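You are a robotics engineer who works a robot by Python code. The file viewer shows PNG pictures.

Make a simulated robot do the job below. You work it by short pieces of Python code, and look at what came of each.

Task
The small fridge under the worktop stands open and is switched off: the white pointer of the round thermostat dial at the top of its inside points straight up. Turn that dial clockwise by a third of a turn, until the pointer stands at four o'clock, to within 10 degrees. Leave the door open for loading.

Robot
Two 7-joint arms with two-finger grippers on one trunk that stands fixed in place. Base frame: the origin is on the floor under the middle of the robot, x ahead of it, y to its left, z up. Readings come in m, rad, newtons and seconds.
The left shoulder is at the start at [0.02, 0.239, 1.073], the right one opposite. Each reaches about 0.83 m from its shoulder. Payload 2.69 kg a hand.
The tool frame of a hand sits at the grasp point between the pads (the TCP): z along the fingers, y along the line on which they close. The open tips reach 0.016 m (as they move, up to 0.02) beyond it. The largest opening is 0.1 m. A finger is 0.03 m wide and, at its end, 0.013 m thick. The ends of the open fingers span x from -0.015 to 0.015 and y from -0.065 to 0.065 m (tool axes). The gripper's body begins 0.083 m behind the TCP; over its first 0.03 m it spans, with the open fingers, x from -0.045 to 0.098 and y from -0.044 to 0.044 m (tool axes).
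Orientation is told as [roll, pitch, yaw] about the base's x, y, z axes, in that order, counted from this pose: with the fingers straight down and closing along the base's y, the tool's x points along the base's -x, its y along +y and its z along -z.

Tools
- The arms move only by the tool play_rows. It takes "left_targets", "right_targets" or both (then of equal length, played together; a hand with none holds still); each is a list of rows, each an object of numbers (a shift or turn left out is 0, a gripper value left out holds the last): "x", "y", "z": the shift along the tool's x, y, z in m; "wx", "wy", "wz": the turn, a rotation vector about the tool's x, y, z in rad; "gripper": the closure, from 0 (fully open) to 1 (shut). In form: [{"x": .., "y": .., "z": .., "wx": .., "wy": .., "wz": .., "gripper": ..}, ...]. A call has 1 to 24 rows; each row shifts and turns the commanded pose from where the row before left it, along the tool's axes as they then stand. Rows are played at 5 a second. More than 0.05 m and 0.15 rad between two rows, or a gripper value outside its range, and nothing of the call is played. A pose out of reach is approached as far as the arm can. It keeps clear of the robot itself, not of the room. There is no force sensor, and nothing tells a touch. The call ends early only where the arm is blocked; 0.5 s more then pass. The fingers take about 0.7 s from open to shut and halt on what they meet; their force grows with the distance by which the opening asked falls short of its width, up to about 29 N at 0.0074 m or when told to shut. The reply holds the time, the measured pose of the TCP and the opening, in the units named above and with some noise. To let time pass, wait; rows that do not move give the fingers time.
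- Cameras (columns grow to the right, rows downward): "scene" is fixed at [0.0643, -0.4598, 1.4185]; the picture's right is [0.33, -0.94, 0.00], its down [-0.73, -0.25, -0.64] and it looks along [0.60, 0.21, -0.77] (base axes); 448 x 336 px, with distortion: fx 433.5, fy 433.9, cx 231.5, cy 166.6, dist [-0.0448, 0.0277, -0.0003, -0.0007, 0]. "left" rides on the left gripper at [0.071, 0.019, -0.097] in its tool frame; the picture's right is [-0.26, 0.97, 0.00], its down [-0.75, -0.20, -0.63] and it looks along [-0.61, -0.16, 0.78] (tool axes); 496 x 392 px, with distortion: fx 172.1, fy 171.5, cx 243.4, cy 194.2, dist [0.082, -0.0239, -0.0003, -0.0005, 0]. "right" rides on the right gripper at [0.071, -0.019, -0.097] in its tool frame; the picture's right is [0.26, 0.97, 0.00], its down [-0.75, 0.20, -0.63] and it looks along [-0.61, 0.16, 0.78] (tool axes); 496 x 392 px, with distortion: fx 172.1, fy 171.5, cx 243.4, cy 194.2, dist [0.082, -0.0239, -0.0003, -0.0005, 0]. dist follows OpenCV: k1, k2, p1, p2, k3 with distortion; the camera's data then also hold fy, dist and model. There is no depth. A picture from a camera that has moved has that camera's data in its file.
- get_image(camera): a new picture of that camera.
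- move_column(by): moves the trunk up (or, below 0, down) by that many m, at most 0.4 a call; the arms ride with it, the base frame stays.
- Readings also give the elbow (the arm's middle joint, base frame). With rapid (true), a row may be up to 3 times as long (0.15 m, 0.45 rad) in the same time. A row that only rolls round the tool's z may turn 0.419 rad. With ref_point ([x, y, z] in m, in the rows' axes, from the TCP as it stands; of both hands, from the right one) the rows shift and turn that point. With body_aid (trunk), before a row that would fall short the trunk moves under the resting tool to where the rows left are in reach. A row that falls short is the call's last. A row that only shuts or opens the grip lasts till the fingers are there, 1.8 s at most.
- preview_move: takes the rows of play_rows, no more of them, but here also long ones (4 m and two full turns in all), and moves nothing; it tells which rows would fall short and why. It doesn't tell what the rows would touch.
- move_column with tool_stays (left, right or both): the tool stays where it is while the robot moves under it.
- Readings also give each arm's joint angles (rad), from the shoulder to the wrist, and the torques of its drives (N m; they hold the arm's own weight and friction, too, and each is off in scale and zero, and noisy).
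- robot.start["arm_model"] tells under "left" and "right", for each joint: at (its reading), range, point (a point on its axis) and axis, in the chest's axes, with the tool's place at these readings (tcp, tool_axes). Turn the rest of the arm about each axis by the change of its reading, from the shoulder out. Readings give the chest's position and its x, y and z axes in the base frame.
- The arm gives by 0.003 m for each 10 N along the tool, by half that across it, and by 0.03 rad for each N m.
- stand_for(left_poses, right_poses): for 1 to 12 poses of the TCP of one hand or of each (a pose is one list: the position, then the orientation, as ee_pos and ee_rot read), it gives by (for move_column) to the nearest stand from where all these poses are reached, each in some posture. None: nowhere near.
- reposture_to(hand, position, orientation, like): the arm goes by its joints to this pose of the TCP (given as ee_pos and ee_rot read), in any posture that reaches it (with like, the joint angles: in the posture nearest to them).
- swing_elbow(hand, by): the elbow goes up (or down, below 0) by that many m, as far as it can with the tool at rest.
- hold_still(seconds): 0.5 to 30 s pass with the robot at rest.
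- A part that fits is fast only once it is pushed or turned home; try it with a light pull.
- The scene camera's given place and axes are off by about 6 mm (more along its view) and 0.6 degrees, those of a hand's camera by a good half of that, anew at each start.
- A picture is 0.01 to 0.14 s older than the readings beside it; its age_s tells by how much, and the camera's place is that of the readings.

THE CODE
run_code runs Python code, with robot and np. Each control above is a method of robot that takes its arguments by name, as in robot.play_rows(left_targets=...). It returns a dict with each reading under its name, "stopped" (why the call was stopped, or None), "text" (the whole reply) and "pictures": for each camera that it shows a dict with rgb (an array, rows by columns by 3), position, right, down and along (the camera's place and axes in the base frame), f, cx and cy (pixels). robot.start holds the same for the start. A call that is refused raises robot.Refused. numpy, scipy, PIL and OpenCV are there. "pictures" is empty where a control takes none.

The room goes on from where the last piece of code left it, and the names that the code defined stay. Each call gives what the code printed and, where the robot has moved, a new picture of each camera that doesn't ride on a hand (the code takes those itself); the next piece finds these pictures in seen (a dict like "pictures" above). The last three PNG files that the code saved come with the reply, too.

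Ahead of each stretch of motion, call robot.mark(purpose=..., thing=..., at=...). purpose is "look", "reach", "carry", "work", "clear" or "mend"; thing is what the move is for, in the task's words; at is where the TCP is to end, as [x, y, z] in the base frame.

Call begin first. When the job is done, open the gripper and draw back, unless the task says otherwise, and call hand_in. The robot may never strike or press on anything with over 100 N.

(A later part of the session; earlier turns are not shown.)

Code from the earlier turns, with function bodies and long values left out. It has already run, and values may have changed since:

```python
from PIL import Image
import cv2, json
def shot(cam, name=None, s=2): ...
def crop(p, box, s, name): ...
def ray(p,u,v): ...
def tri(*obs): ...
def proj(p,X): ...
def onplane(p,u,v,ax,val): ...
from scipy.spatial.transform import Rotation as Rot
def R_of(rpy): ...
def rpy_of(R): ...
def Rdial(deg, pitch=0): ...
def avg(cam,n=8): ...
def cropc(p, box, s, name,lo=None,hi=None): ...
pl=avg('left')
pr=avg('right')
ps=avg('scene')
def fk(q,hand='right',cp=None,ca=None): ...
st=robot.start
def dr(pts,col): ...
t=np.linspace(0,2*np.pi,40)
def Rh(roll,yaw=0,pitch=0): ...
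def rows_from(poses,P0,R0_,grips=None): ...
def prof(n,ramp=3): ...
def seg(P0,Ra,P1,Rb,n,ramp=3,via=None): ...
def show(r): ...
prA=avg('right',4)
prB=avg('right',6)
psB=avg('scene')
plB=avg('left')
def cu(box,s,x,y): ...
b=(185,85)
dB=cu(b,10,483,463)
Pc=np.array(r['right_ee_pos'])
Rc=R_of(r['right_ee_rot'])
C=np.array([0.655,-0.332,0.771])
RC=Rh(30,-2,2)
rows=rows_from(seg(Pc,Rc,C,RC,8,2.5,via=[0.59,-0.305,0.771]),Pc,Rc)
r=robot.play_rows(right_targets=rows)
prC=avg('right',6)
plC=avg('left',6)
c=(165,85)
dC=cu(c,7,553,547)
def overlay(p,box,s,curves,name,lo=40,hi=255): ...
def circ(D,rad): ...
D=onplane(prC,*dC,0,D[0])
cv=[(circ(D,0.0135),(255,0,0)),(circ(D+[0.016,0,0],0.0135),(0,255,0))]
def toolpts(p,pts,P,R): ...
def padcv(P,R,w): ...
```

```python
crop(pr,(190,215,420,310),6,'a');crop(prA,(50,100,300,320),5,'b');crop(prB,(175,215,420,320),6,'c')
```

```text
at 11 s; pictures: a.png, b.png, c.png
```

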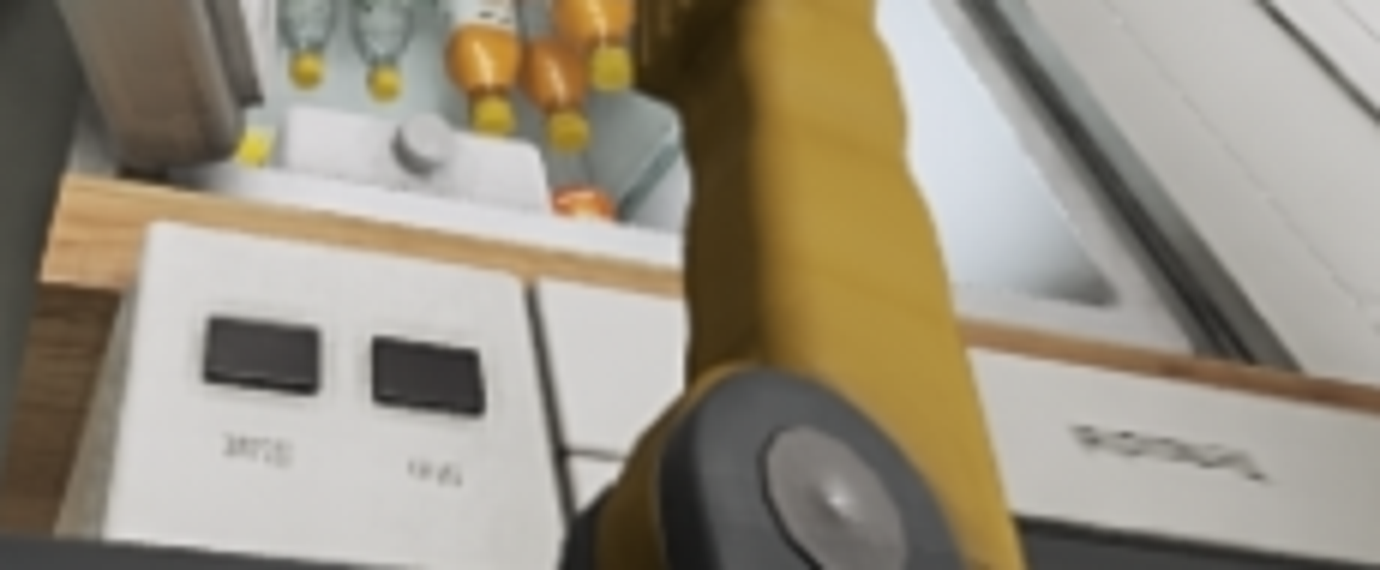

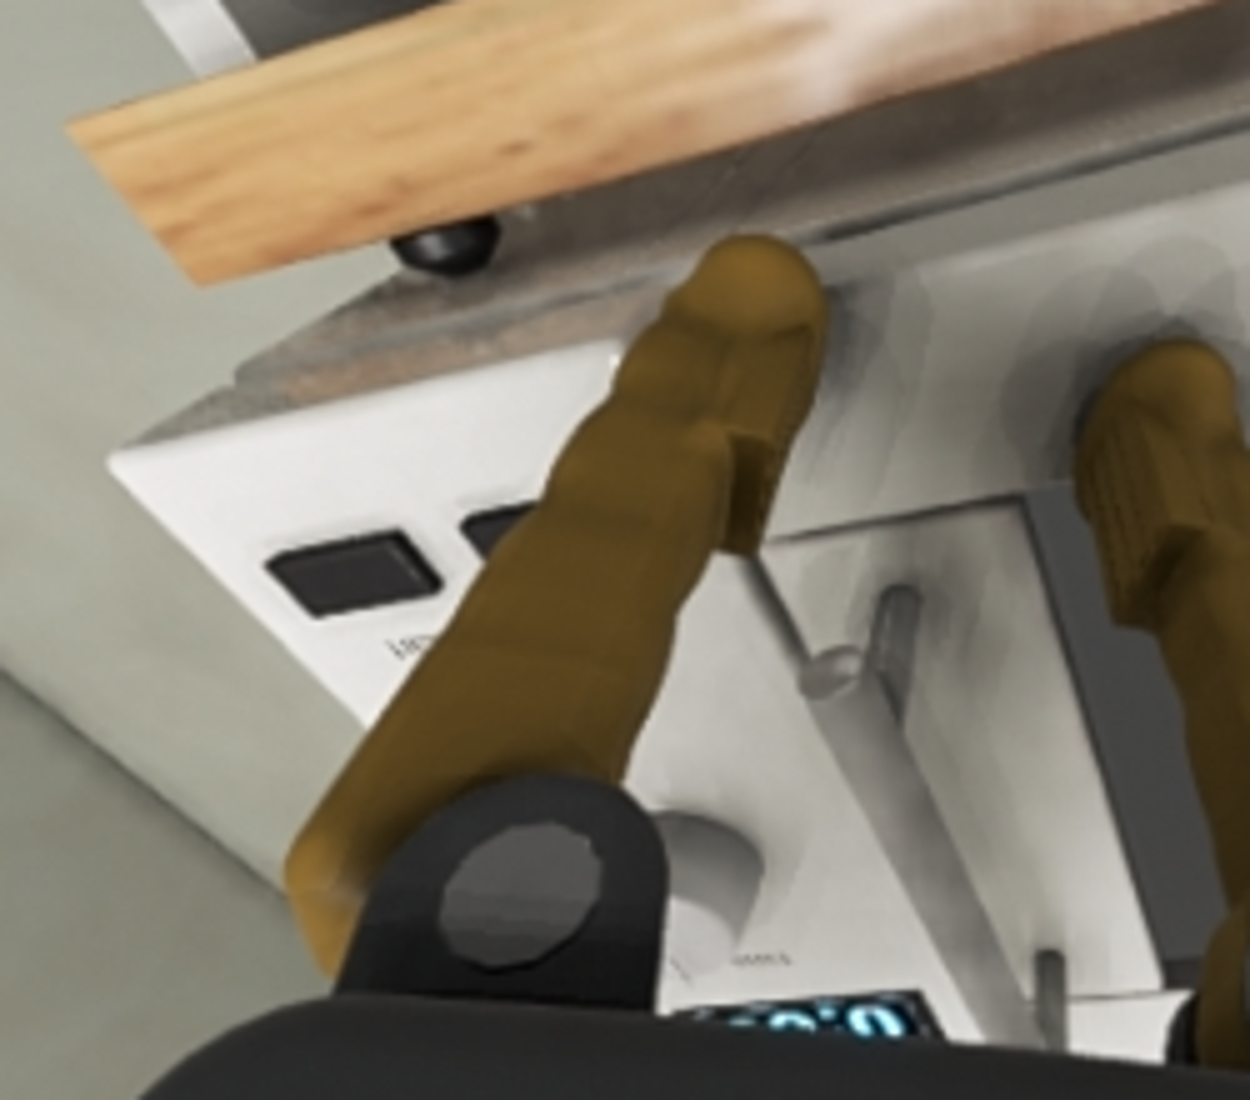

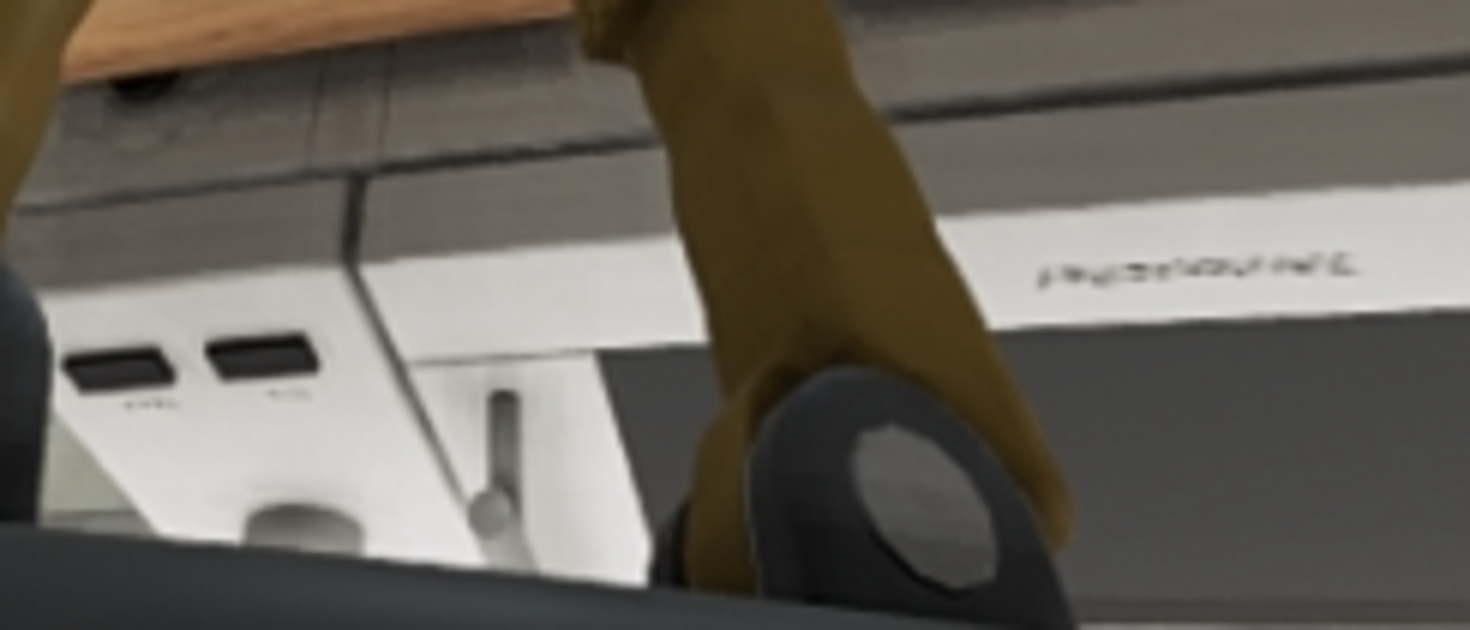

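```python
crop(psB,(130,30,380,170),6,'a');crop(prA,(300,60,496,320),5,'b');crop(pl,(0,230,330,360),5,'c')
```

```text
at 11 s; pictures: a.png, b.png, c.png
```

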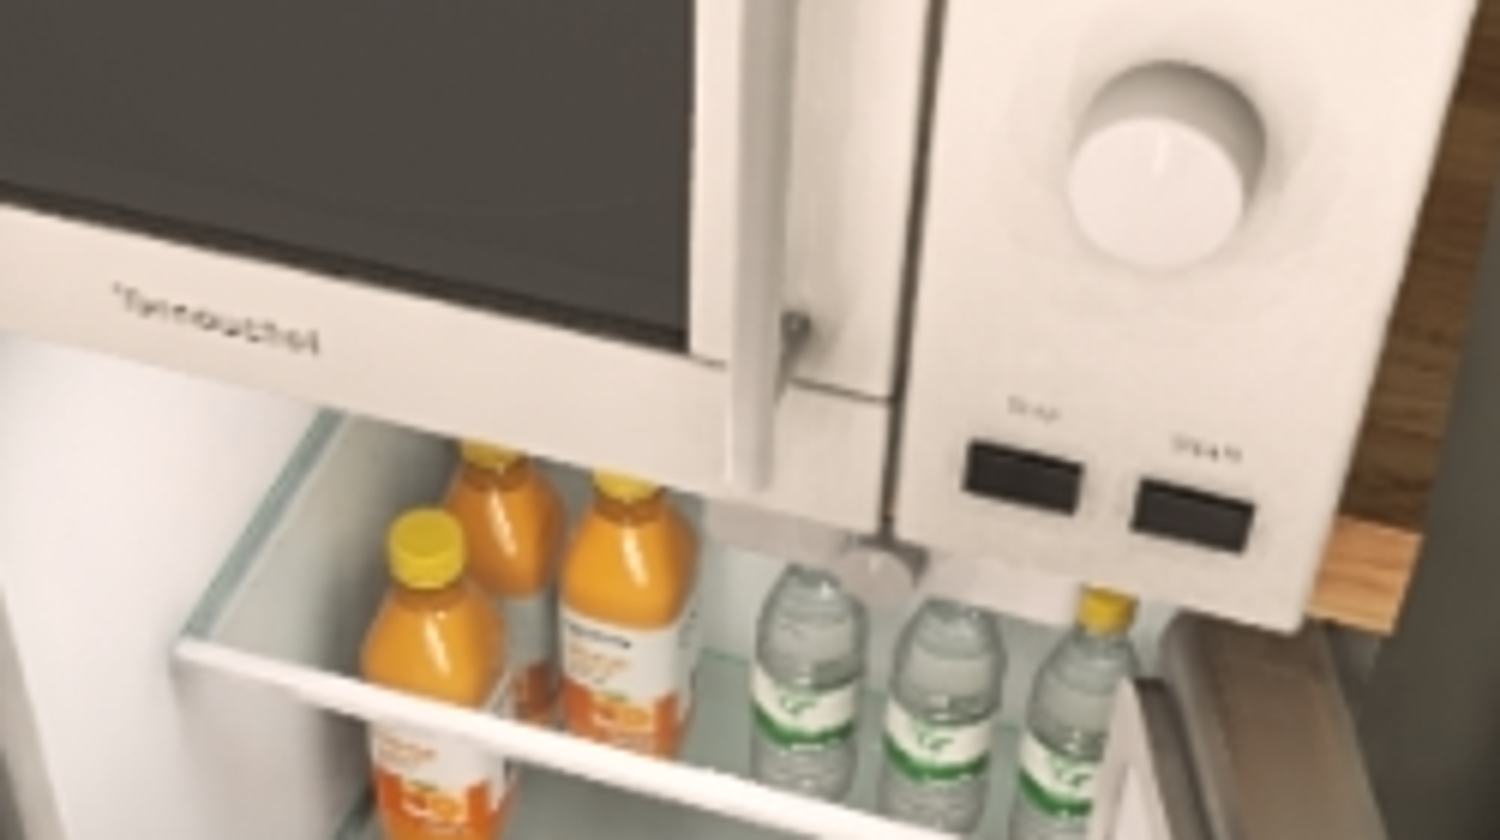

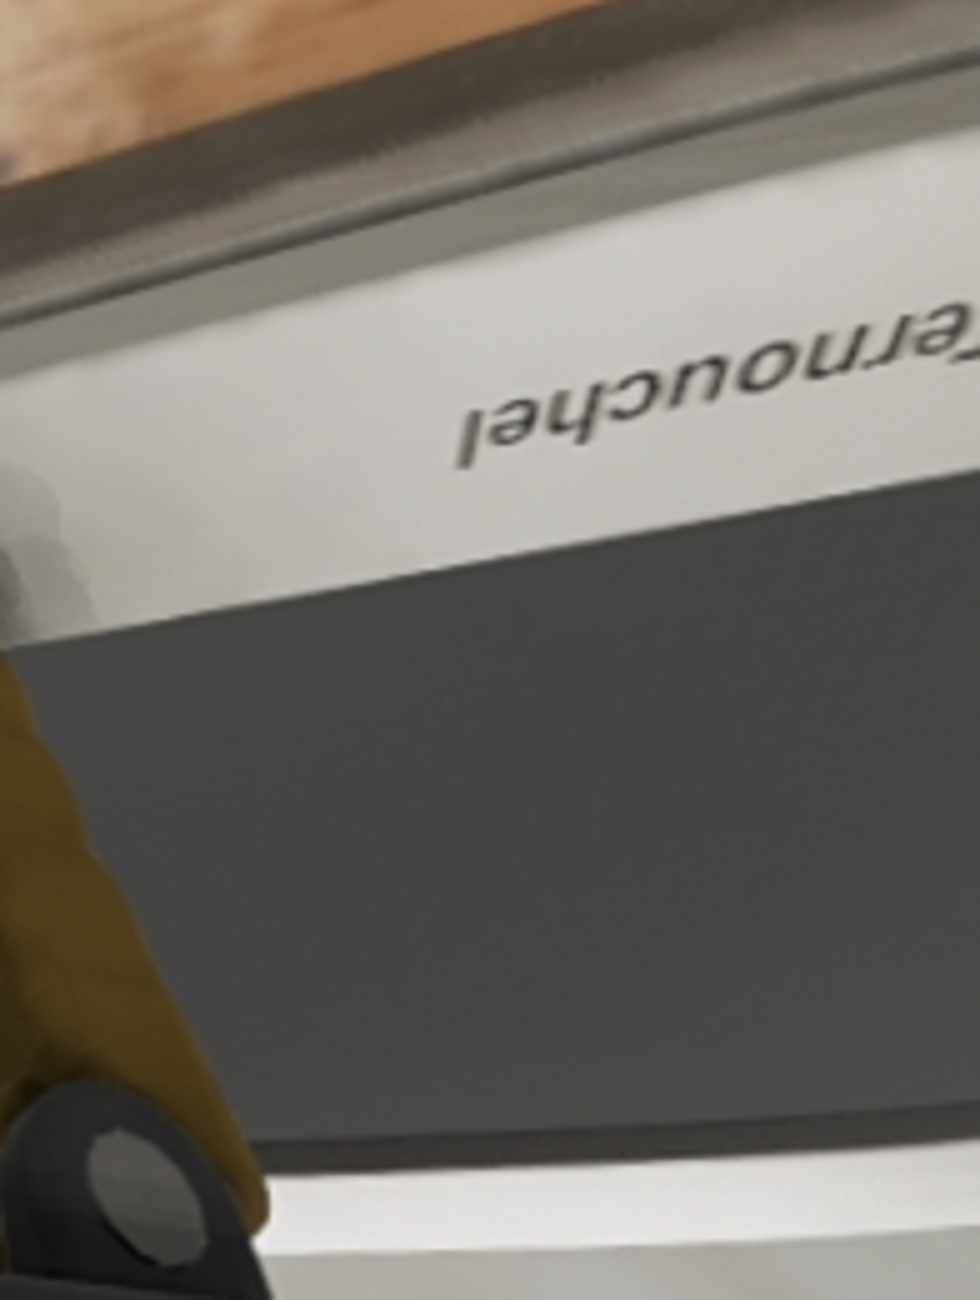

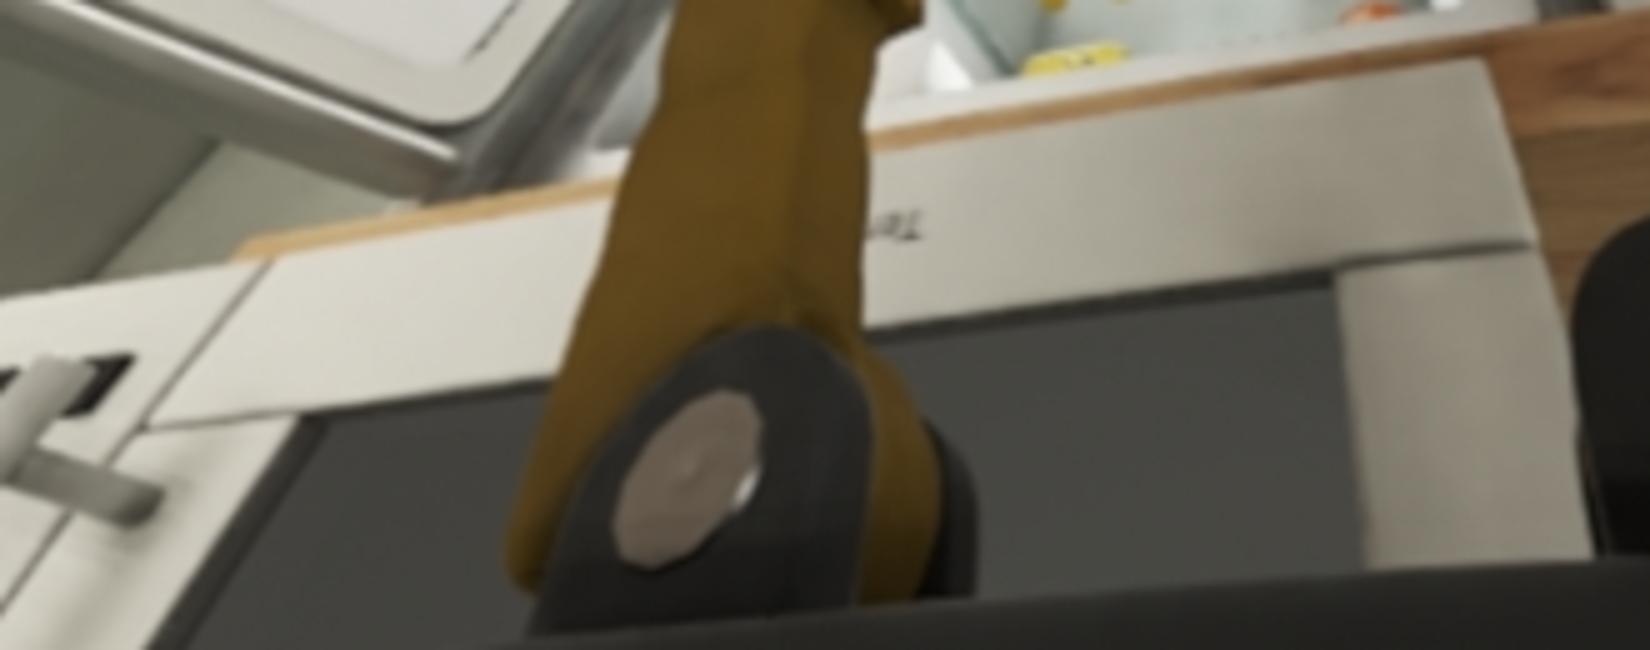

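```python
from scipy.optimize import least_squares
g=lambda p,bx:cv2.cvtColor(p['rgb'][bx[1]:bx[3],bx[0]:bx[2]],cv2.COLOR_RGB2GRAY).astype(np.float32)
for bx in[(135,70,200,92),(285,95,320,120)]:
    w=np.eye(2,3,dtype=np.float32);print('microwave shift px',cv2.findTransformECC(g(ps,bx),g(psB,bx),w,cv2.MOTION_TRANSLATION)[1][:,2])
V={'r0':(pr,'r'),'rA':(prA,'r'),'rB':(prB,'r'),'rC':(prC,'r'),'s':(psB,'s'),'l0':(pl,'l')}
f0=lambda x,y:('r0',)+cu((190,215),6,x,y);fA=lambda x,y:('rA',)+cu((50,100),5,x,y);fA2=lambda x,y:('rA',)+cu((300,60),5,x,y)
fB=lambda x,y:('rB',)+cu((175,215),6,x,y);fS=lambda x,y:('s',)+cu((130,30),6,x,y);fL=lambda x,y:('l0',)+cu((0,230),5,x,y)
F={'wt_bot':[f0(63,175),fA(63,126),fS(1391,634),fL(243,242)],
'wt_top':[f0(40,282),fA(197,288),fS(1423,535)],
'mw_corner':[f0(149,221),fA(106,459),fS(1299,635)],
'start':[f0(262,355),fA(353,572),fB(119,368),fS(1193,515)],
'stop':[f0(427,376),fB(262,356),fS(1023,477)],
'gap_bot':[f0(530,280),fB(351,264),fS(885,537),fL(271,261)],
'gap_line':[f0(562,451),fB(403,365),fS(896,402),fL(142,430)],
'win':[fA(1024,494),fB(595,352),fS(689,355),fL(303,415)],
'handle':[fA(833,672),fB(490,512),fS(747,482)],
'logo_l':[f0(1079,436),fA2(469,439),fB(1045,276),fS(316,343)],
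'logo_o':[fA2(767,364),fS(208,318)],
'dial':[('r0',260.7,238),('rB',)+dB,('rC',)+dC,('s',275.8,125.5)],
'ptr':[('rB',)+cu(b,10,498,526),('rC',)+cu(c,7,569,612)],
'hb':[('rB',)+cu(b,10,845,128),('rC',)+cu(c,7,925,112)],
'rack':[('rB',165.5,130.5),('r0',269,186.5)],
'rackb':[('rB',96.5,140.5),('l0',100,207.5),('s',314.5,200.5)],
'cap':[f0(611,67),fS(426,545),('l0',268.8,207.7)],
'shelf':[fS(178,648),('l0',277,188.7)],
}
def corr(p,e):
    q=dict(p);M=np.c_[p['right'],p['down'],p['along']];M2=M@Rot.from_rotvec(e[3:]).as_matrix()
    q['position']=p['position']+M@e[:3];q['right'],q['down'],q['along']=M2.T;return q
names=list(F);X0=np.array([tri(*[(V[o[0]][0],o[1],o[2]) for o in F[n]])[0] for n in names])
vn=list(V)
def unpack(x):
    E={'r':x[0:6],'s':x[6:12],'l':x[12:18]};ve=x[18:18+6*len(vn)].reshape(-1,6);X=x[18+6*len(vn):].reshape(-1,3)
    return E,ve,X,{k:corr(V[k][0],E[V[k][1]]+ve[i]) for i,k in enumerate(vn)}
def res(x):
    E,ve,X,cams=unpack(x);o=[]
    for n,Xi in zip(names,X):
        for k,u,v in F[n]:o+=list((proj(cams[k],Xi)[0]-[u,v])/0.4)
    sh=np.array([.003,.003,.006,.006,.006,.006])
    o+=list(E['r']/sh)+list(E['l']/sh)+list(E['s']/sh/1.8)+list((ve/[.0006,.0006,.0006,.001,.001,.001]).ravel())
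    o.append((E['l'][2]-E['r'][2]-0.0125)/0.002)
    return np.array(o)
x0=np.r_[np.zeros(18+6*len(vn)),X0.ravel()]
sol=least_squares(res,x0,loss='soft_l1',x_scale=0.003);E,ve,X,cams=unpack(sol.x)
sd=np.sqrt(np.diag(np.linalg.inv(sol.jac.T@sol.jac)))
print(sol.cost,len(sol.fun),len(x0));print({k:v.round(4) for k,v in E.items()},sd[:6].round(4))
for n,a,s_ in zip(names,X,sd[18+6*len(vn):].reshape(-1,3)):print(n,a.round(4),s_.round(4))
```

```text
microwave shift px [0.9561483  0.08676668]
microwave shift px [0.29105031 0.13006398]
23.03114376619031 167 108
{'r': array([ 0.0017, -0.0002, -0.0066, -0.0021,  0.0029, -0.0032]), 's': array([ 0.0027,  0.0033, -0.0017, -0.003 , -0.0087, -0.0007]), 'l': array([-0.001 , -0.0001,  0.0049, -0.0017,  0.0005, -0.0017])} [0.0027 0.0014 0.0014 0.0034 0.0024 0.0026]
wt_bot [ 0.6269 -0.5001  0.8718] [0.0014 0.0028 0.0017]
wt_top [ 0.6274 -0.5002  0.9105] [0.0014 0.0028 0.0016]
mw_corner [ 0.5635 -0.4733  0.9259] [0.0011 0.0027 0.0015]
start [ 0.5601 -0.441   0.9594] [0.001  0.0027 0.0013]
stop [ 0.5602 -0.3968  0.9595] [0.0011 0.0027 0.0014]
gap_bot [ 0.5629 -0.3614  0.9259] [0.0011 0.0026 0.0014]
gap_line [ 0.5641 -0.3601  0.9715] [0.0011 0.0027 0.0012]
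win [ 0.5632 -0.3042  0.9727] [0.0012 0.0026 0.0013]
handle [ 0.5231 -0.3337  0.9717] [0.0011 0.0026 0.0013]
logo_l [ 0.5611 -0.197   0.9489] [0.0012 0.0027 0.0013]
logo_o [ 0.562  -0.1633  0.9478] [0.0014 0.0028 0.0013]
dial [ 0.6992 -0.3328  0.7724] [0.0017 0.0027 0.0017]
ptr [ 0.6971 -0.3329  0.7817] [0.0041 0.0028 0.0024]
hb [ 0.7919 -0.2656  0.7528] [0.0067 0.0029 0.0022]
rack [ 0.5492 -0.3569  0.721 ] [0.0018 0.0028 0.0017]
rackb [ 0.5777 -0.4491  0.72  ] [0.0015 0.0027 0.0018]
cap [ 0.9632 -0.0334  0.4451] [0.0069 0.004  0.0074]
shelf [0.7909 0.0182 0.5225] [0.0061 0.0037 0.0074]
at 11 s; pictures: none, as the robot has not moved
```

```python
Pr=np.array(r['right_ee_pos']);Rr=R_of(r['right_ee_rot'])
# camera in tool frame
def tocam(p,P,R):
    q=dict(p);q['position']=R.T@(p['position']-P)
    for k in('right','down','along'):q[k]=R.T@p[k]
    return q
ctr=tocam(prC,Pr,Rr);ctr['position']=np.array([0.071,-0.019,-0.097])
ctl=tocam(pl,np.array(st['left_ee_pos']),R_of(st['left_ee_rot']));ctl['position']=np.array([0.071,0.019,-0.097])
pairs=[[('r',-1)+cu((130,125),6,258,347),('r',1)+cu((130,125),6,1075,520),('l',-1)+cu((137,125),6,192,542),('l',1)+cu((137,125),6,1108,352)],
 [('r',-1)+cu((130,125),6,252,497),('l',-1)+cu((137,125),6,285,655),('l',1)+cu((137,125),6,1098,512)],
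 [('r',-1)+cu((165,135),8,308,422),('r',1)+cu((165,135),8,955,562)],
 [('r',-1)+cu((165,135),8,280,607),('r',1)+cu((165,135),8,868,720)],
 [('r',-1)+cu((50,100),5,521,896),('r',1)+cu((175,215),6,925,507),('l',-1)+cu((0,230),5,688,480),('l',1,352,304.5)]]
def res2(x):
    o=list(res(x[:len(x0)]));E,_,_,_=unpack(x[:len(x0)]);Y=x[len(x0):].reshape(-1,3)
    cc={'r':corr(ctr,E['r']),'l':corr(ctl,E['l'])}
    for pp,y in zip(pairs,Y):
        for k,s,u,v in pp:o+=list((proj(cc[k],y*[1,s,1])[0]-[u,v])/0.7)
    o+=[(Y[0,0]+Y[1,0])/0.001,(Y[0,2]-Y[1,2])/0.001,(Y[0,1]-Y[1,1])/0.001,(Y[2,0]+Y[3,0])/0.001,(Y[2,0]-Y[0,0])/0.0005,(Y[2,2]-Y[3,2])/0.001,(Y[2,1]-Y[3,1])/0.001]
    return np.array(o)
Y0=np.array([[.012,.045,-.015],[-.012,.045,-.015],[.012,.024,-.013],[-.012,.024,-.013],[.02,.03,-.065]])
sol2=least_squares(res2,np.r_[sol.x,Y0.ravel()],loss='soft_l1',x_scale=0.003)
E,ve,X,cams=unpack(sol2.x[:len(x0)]);print(sol2.cost,{k:v.round(4) for k,v in E.items()});print(sol2.x[len(x0):].reshape(-1,3).round(4))
sd=np.sqrt(np.diag(np.linalg.inv(sol2.jac.T@sol2.jac)))
D=X[names.index('dial')];print('dial',D.round(4),sd[18+6*len(vn):len(x0)].reshape(-1,3)[names.index('dial')].round(4),'rack',X[names.index('rack')].round(4))
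cC,cB=cams['rC'],cams['rB']
for x in(0.68,0.685,0.69,0.695):print(x,'ceil',onplane(cC,*cu(c,7,690,768),0,x),onplane(cB,*cu(b,10,600,668),0,x),onplane(cams['r0'],259,245.7,0,x))
for x in(0.712,0.716,0.72):print(x,'housing top',onplane(cC,*cu(c,7,720,660),0,x),'dial base',onplane(cC,*cu(c,7,555,392),0,x))
print(onplane(cC,*dC,0,D[0]),Pr,np.mean([robot.get_image(camera='right').get('right_ee_pos',Pr) for i in range(8)],0))
cv=[(circ(D,0.0138),(255,0,0)),(circ(D+[0.018,0,0],0.015),(0,255,0))]
overlay(cC,(215,130,275,190),12,cv,'a',60,200);overlay(cB,(213,110,253,150),16,cv,'b',80,230)
```

```text
27.021291044416277 {'r': array([ 0.0009,  0.    , -0.0069, -0.0007,  0.0037, -0.0027]), 's': array([ 0.0037,  0.0041, -0.0019, -0.0023, -0.0094, -0.0005]), 'l': array([-0.0005, -0.0014,  0.0044, -0.0035,  0.0013, -0.0009])}
[[ 0.0097  0.0428 -0.0213]
 [-0.0096  0.0427 -0.0212]
 [ 0.0097  0.026  -0.0201]
 [-0.0098  0.026  -0.0203]
 [ 0.0117  0.0322 -0.0746]]
dial [ 0.6992 -0.3333  0.772 ] [0.0014 0.0007 0.0013] rack [ 0.5488 -0.3574  0.7207]
0.68 ceil [ 0.68   -0.3204  0.7992] [ 0.68   -0.3199  0.8027] [ 0.68   -0.3489  0.8155]
0.685 ceil [ 0.685  -0.3209  0.803 ] [ 0.685  -0.3207  0.8047] [ 0.685  -0.347   0.8118]
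0.69 ceil [ 0.69   -0.3214  0.8068] [ 0.69   -0.3216  0.8066] [ 0.69   -0.345   0.8082]
0.695 ceil [ 0.695  -0.322   0.8106] [ 0.695  -0.3224  0.8086] [ 0.695  -0.343   0.8046]
0.712 housing top [ 0.712  -0.3151  0.8035] dial base [ 0.712  -0.3294  0.756 ]
0.716 housing top [ 0.716  -0.3153  0.8061] dial base [ 0.716  -0.33    0.7574]
0.72 housing top [ 0.72   -0.3155  0.8086] dial base [ 0.72   -0.3305  0.7588]
[ 0.6992 -0.3334  0.7722] [ 0.656  -0.3302  0.7704] [ 0.656  -0.3302  0.7704]
at 11 s; pictures: a.png, b.png
```

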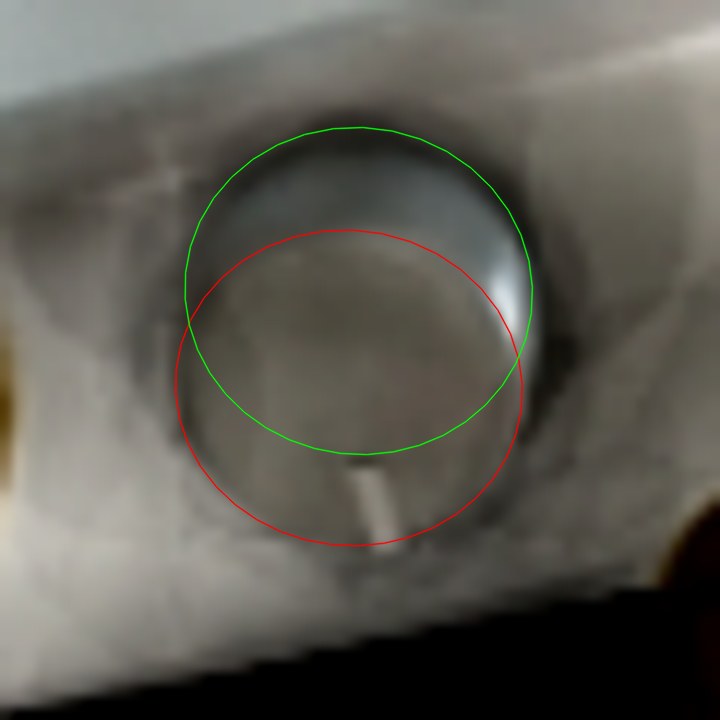

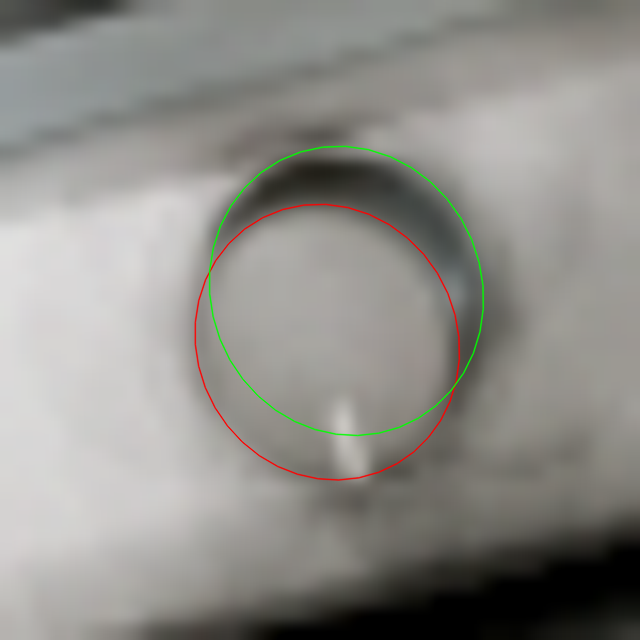

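```python
ct=corr(ctr,E['r'])
sil=[(290,95),(240,108),(205,148),(185,178),(150,200),(140,225),(100,250),(70,305),(55,355),(0,410),(400,200),(395,290),(375,385),(330,480)]
for x in(0,0.006,0.012):
    print(x,[tuple(onplane(ct,*cu((165,135),8,*q),0,x)[1:]*1000//0.1/10) for q in sil])
sil=[(160,80),(100,100),(75,150),(42,185),(35,225),(15,290),(5,370)]
for x in(0,0.006,0.012):
    print('open',x,[tuple(onplane(ct,*cu((130,125),6,*q),0,x)[1:]*1000//0.1/10) for q in sil])
psC=avg('scene',6);crop(psC,(210,105,320,215),10,'a');crop(plB,(0,230,110,320),10,'b')
```

```text
0 [(np.float64(-39.5), np.float64(51.8)), (np.float64(-43.9), np.float64(45.5)), (np.float64(-45.3), np.float64(34.7)), (np.float64(-45.6), np.float64(27.6)), (np.float64(-47.6), np.float64(21.8)), (np.float64(-47.4), np.float64(16.9)), (np.float64(-49.3), np.float64(11.1)), (np.float64(-49.1), np.float64(1.6)), (np.float64(-48.1), np.float64(-5.7)), (np.float64(-49.6), np.float64(-14.0)), (np.float64(-24.5), np.float64(33.8)), (np.float64(-22.8), np.float64(15.8)), (np.float64(-22.4), np.float64(-0.3)), (np.float64(-24.2), np.float64(-14.4))]
0.006 [(np.float64(-38.0), np.float64(39.5)), (np.float64(-42.0), np.float64(33.7)), (np.float64(-43.3), np.float64(23.9)), (np.float64(-43.5), np.float64(17.2)), (np.float64(-45.3), np.float64(11.9)), (np.float64(-45.0), np.float64(7.4)), (np.float64(-46.9), np.float64(2.2)), (np.float64(-46.7), np.float64(-6.6)), (np.float64(-45.8), np.float64(-13.4)), (np.float64(-47.2), np.float64(-21.0)), (np.float64(-24.2), np.float64(22.9)), (np.float64(-22.4), np.float64(6.4)), (np.float64(-22.2), np.float64(-8.4)), (np.float64(-23.7), np.float64(-21.4))]
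0.012 [(np.float64(-36.3), np.float64(27.2)), (np.float64(-40.0), np.float64(22.1)), (np.float64(-41.1), np.float64(12.8)), (np.float64(-41.4), np.float64(6.9)), (np.float64(-43.1), np.float64(2.0)), (np.float64(-42.8), np.float64(-2.0)), (np.float64(-44.5), np.float64(-6.9)), (np.float64(-44.4), np.float64(-14.8)), (np.float64(-43.5), np.float64(-21.0)), (np.float64(-44.8), np.float64(-28.0)), (np.float64(-23.6), np.float64(12.2)), (np.float64(-22.2), np.float64(-2.9)), (np.float64(-21.9), np.float64(-16.5)), (np.float64(-23.3), np.float64(-28.5))]
open 0 [(np.float64(-76.0), np.float64(46.1)), (np.float64(-80.0), np.float64(36.2)), (np.float64(-77.2), np.float64(22.1)), (np.float64(-76.8), np.float64(12.5)), (np.float64(-73.9), np.float64(4.2)), (np.float64(-70.5), np.float64(-7.9)), (np.float64(-65.8), np.float64(-20.3))]
open 0.006 [(np.float64(-71.5), np.float64(34.3)), (np.float64(-75.0), np.float64(25.1)), (np.float64(-72.6), np.float64(12.2)), (np.float64(-72.2), np.float64(3.4)), (np.float64(-69.6), np.float64(-4.2)), (np.float64(-66.5), np.float64(-15.4)), (np.float64(-62.0), np.float64(-26.8))]
open 0.012 [(np.float64(-67.0), np.float64(22.5)), (np.float64(-70.2), np.float64(14.0)), (np.float64(-68.0), np.float64(2.2)), (np.float64(-67.6), np.float64(-5.7)), (np.float64(-65.2), np.float64(-12.6)), (np.float64(-62.4), np.float64(-22.9)), (np.float64(-58.3), np.float64(-33.4))]
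at 11 s; pictures: a.png, b.png
```

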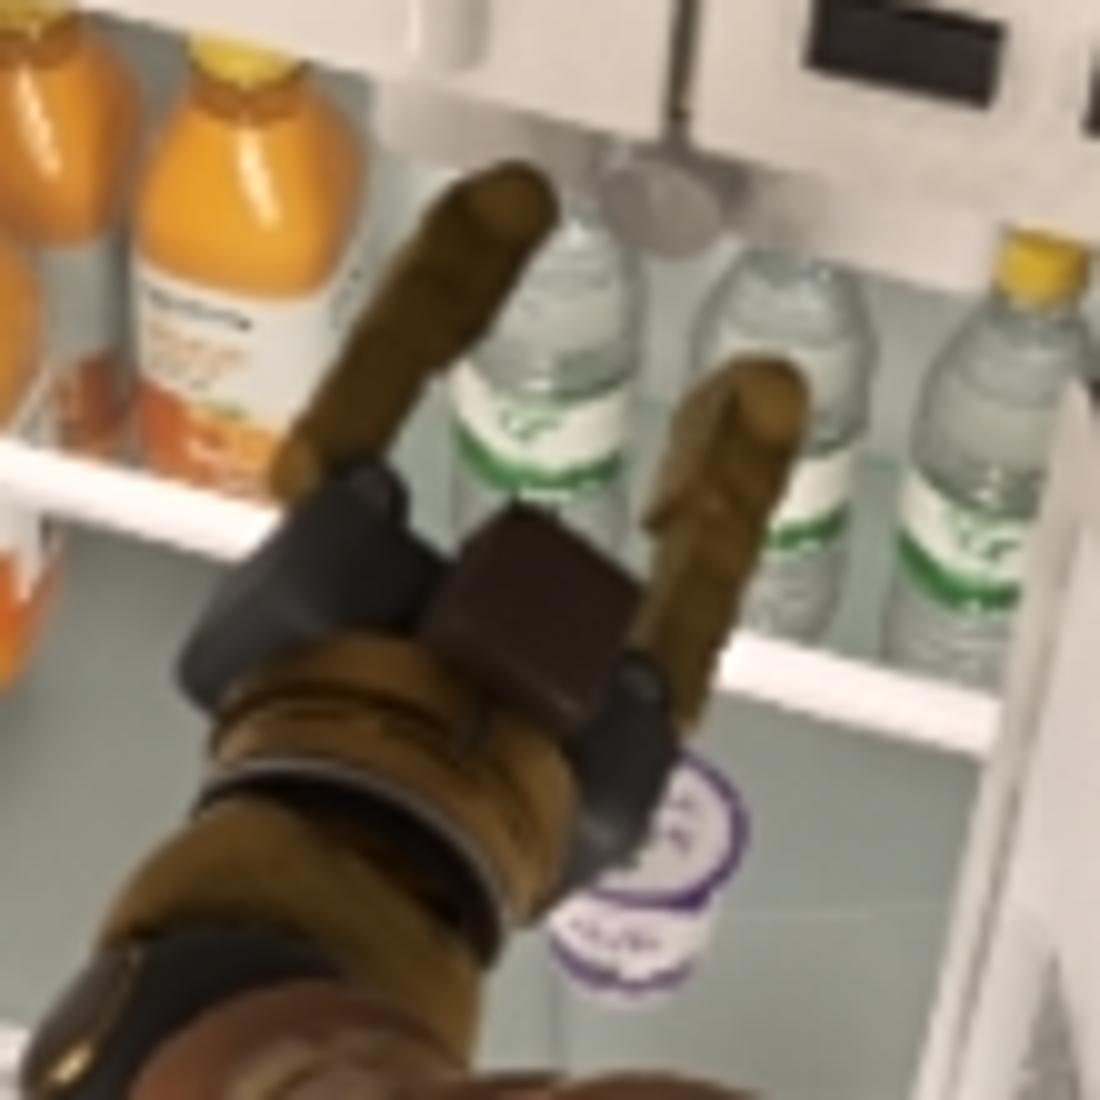

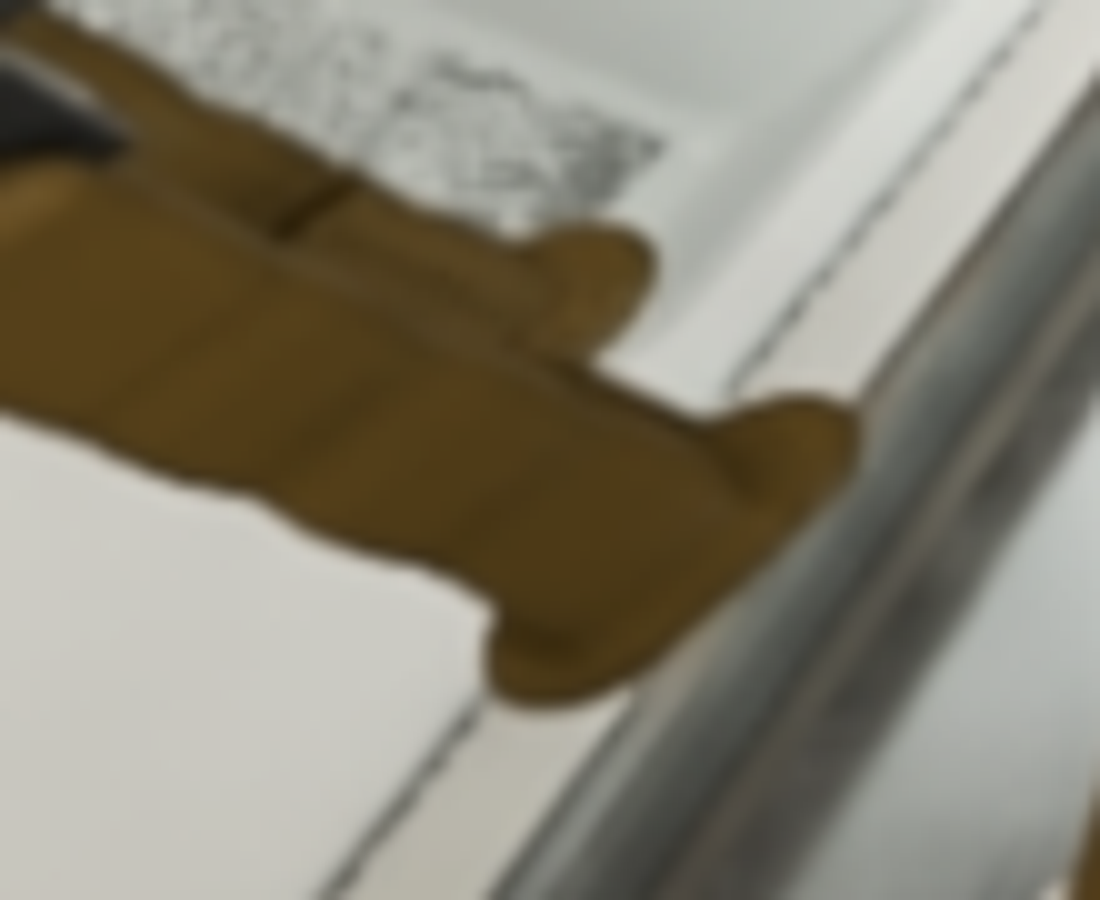

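```python
cLB=corr(plB,E['l']);PB=np.array([0.5138,-0.3021,0.7648]);RB=R_of([1.45,-1.053,-1.522])
def box(P,R,xs,ys,zs,col):
    out=[]
    T=lambda a:P+np.array(a)@R.T
    for z in zs:out.append((T([[xs[0],ys[0],z],[xs[1],ys[0],z],[xs[1],ys[1],z],[xs[0],ys[1],z],[xs[0],ys[0],z]]),col))
    for x in xs:
        for y in ys:out.append((T([[x,y,zs[0]],[x,y,zs[1]]]),col))
    return out
cv=box(PB,RB,(-.015,.015),(.023,.037),(-0.005,0.02),(255,0,0))
overlay(cLB,(0,140,110,320),7,cv,'a',0,255)
cS=corr(psC,E['s'])
cv=box(Pr,Rr,(-.015,.015),(.022,.037),(-0.005,0.02),(255,0,0))+box(Pr,Rr,(-.015,.015),(-.022,-.037),(-0.005,0.02),(255,0,0))
overlay(cS,(210,105,320,215),10,cv,'b',0,255)
cLC=corr(plC,E['l'])
cv=box(Pr,Rr,(.06,.098),(-.036,-.002),(-0.125,-0.083),(255,0,0))
rk=np.array([[0.3,-0.456,0.721],[0.549,-0.3574,0.721],[0.583,-0.446,0.721],[0.583,-0.446,0.655],[0.549,-0.3574,0.655],[0.549,-0.3574,0.721]])
overlay(cLC,(0,190,140,340),7,cv+[(rk,(0,255,0))],'c',0,255)
```

```text
at 11 s; pictures: a.png, b.png, c.png
```

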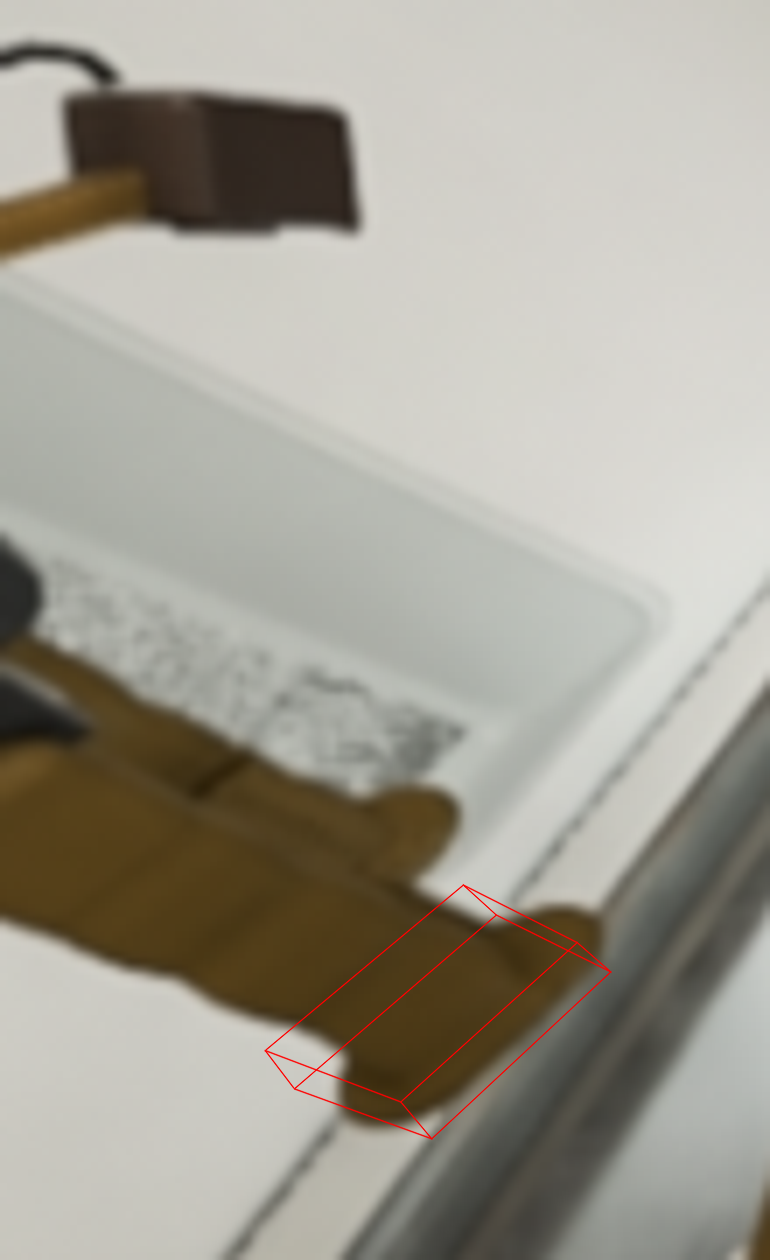

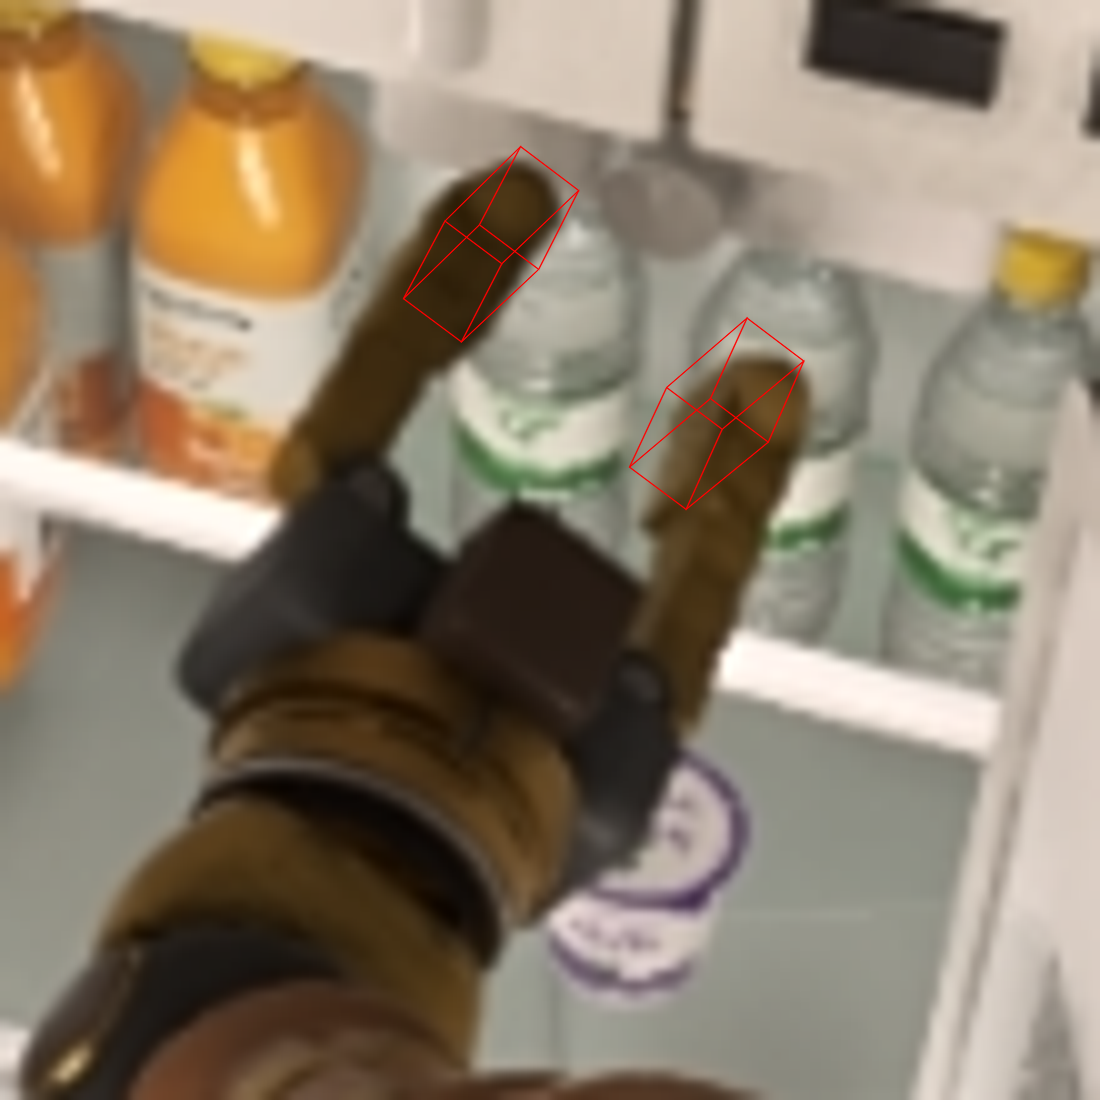

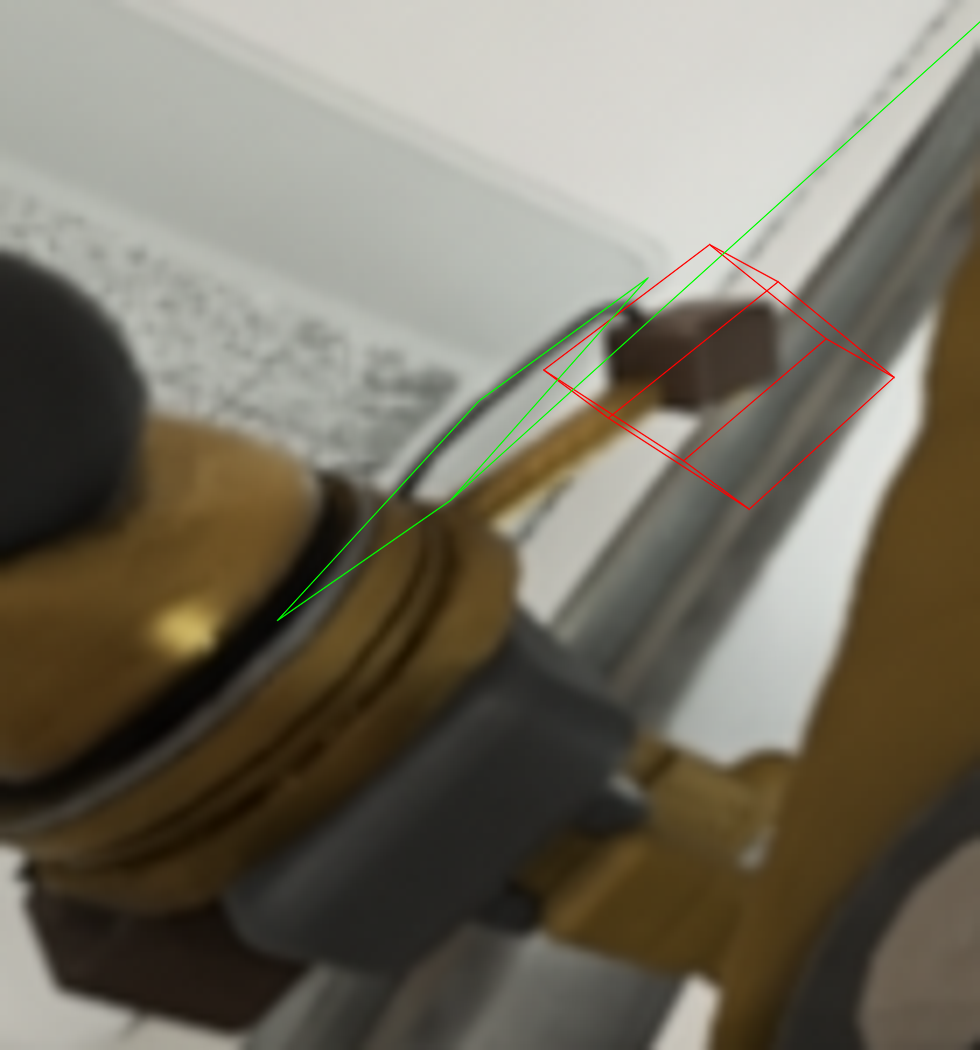

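```python
AX=np.array([0.695,-0.3333,0.772]);OFF=0.0025
def dpose(roll,x=None):
    R=Rh(roll);p=AX+OFF*R[:,0]
    if x is not None:p=p.copy();p[0]=x
    return p,R
xs=[0.663,0.673,0.683,0.690,0.694,0.695,0.695,0.695,0.695,0.695]
rl=[29,25,19,11,3,-5,-13,-19,-23,-24]
poses=[]
for i,(x,a) in enumerate(zip(xs,rl)):
    p,R=dpose(a,x);k=max(0,1-(i+1)/4)
    p=p+k*(Pr-dpose(30,Pr[0])[0]);poses.append((p,Rh(a,-2*k,2*k)))
rows=rows_from(poses,Pr,Rr)
print(robot.preview_move(right_targets=rows)['text'])
robot.mark(purpose='reach',thing='thermostat dial',at=[float(v) for v in poses[-1][0]])
r=robot.play_rows(right_targets=rows);show(r);print(poses[-1][0],Rot.from_matrix(poses[-1][1].T@R_of(r['right_ee_rot'])).as_rotvec())
prD=avg('right',6);cD=corr(prD,E['r']);crop(prD,(0,0,496,392),2,'a')
cv=[(circ(D,0.0138),(255,0,0)),(circ(D+[0.017,0,0],0.0148),(0,255,0))]
overlay(cD,(185,130,305,240),9,cv,'b',20,200)
```

```text
every row is in reach
stopped None
time 13.0
right_ee_pos [0.6945, -0.3319, 0.7702]
right_ee_rot [-1.632, -1.166, 1.63]
right_grip_width 0.0439
right_joint angles [2.056, 0.436, 0.188, 1.569, -0.346, 1.054, -0.599]
right_joint torques [17.89, -0.09, -0.35, -6.0, 0.52, 1.25, -0.72]
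right_elbow [0.2922, -0.3697, 1.0091]
chest position [0.016, -0.0002, 0.8974]
left_ee_pos [0.4297, -0.0203, 0.792]
[ 0.695      -0.33431684  0.76971614] [ 0.00694589 -0.02325441  0.01479533]
at 13 s; pictures: scene, a.png, b.png
```

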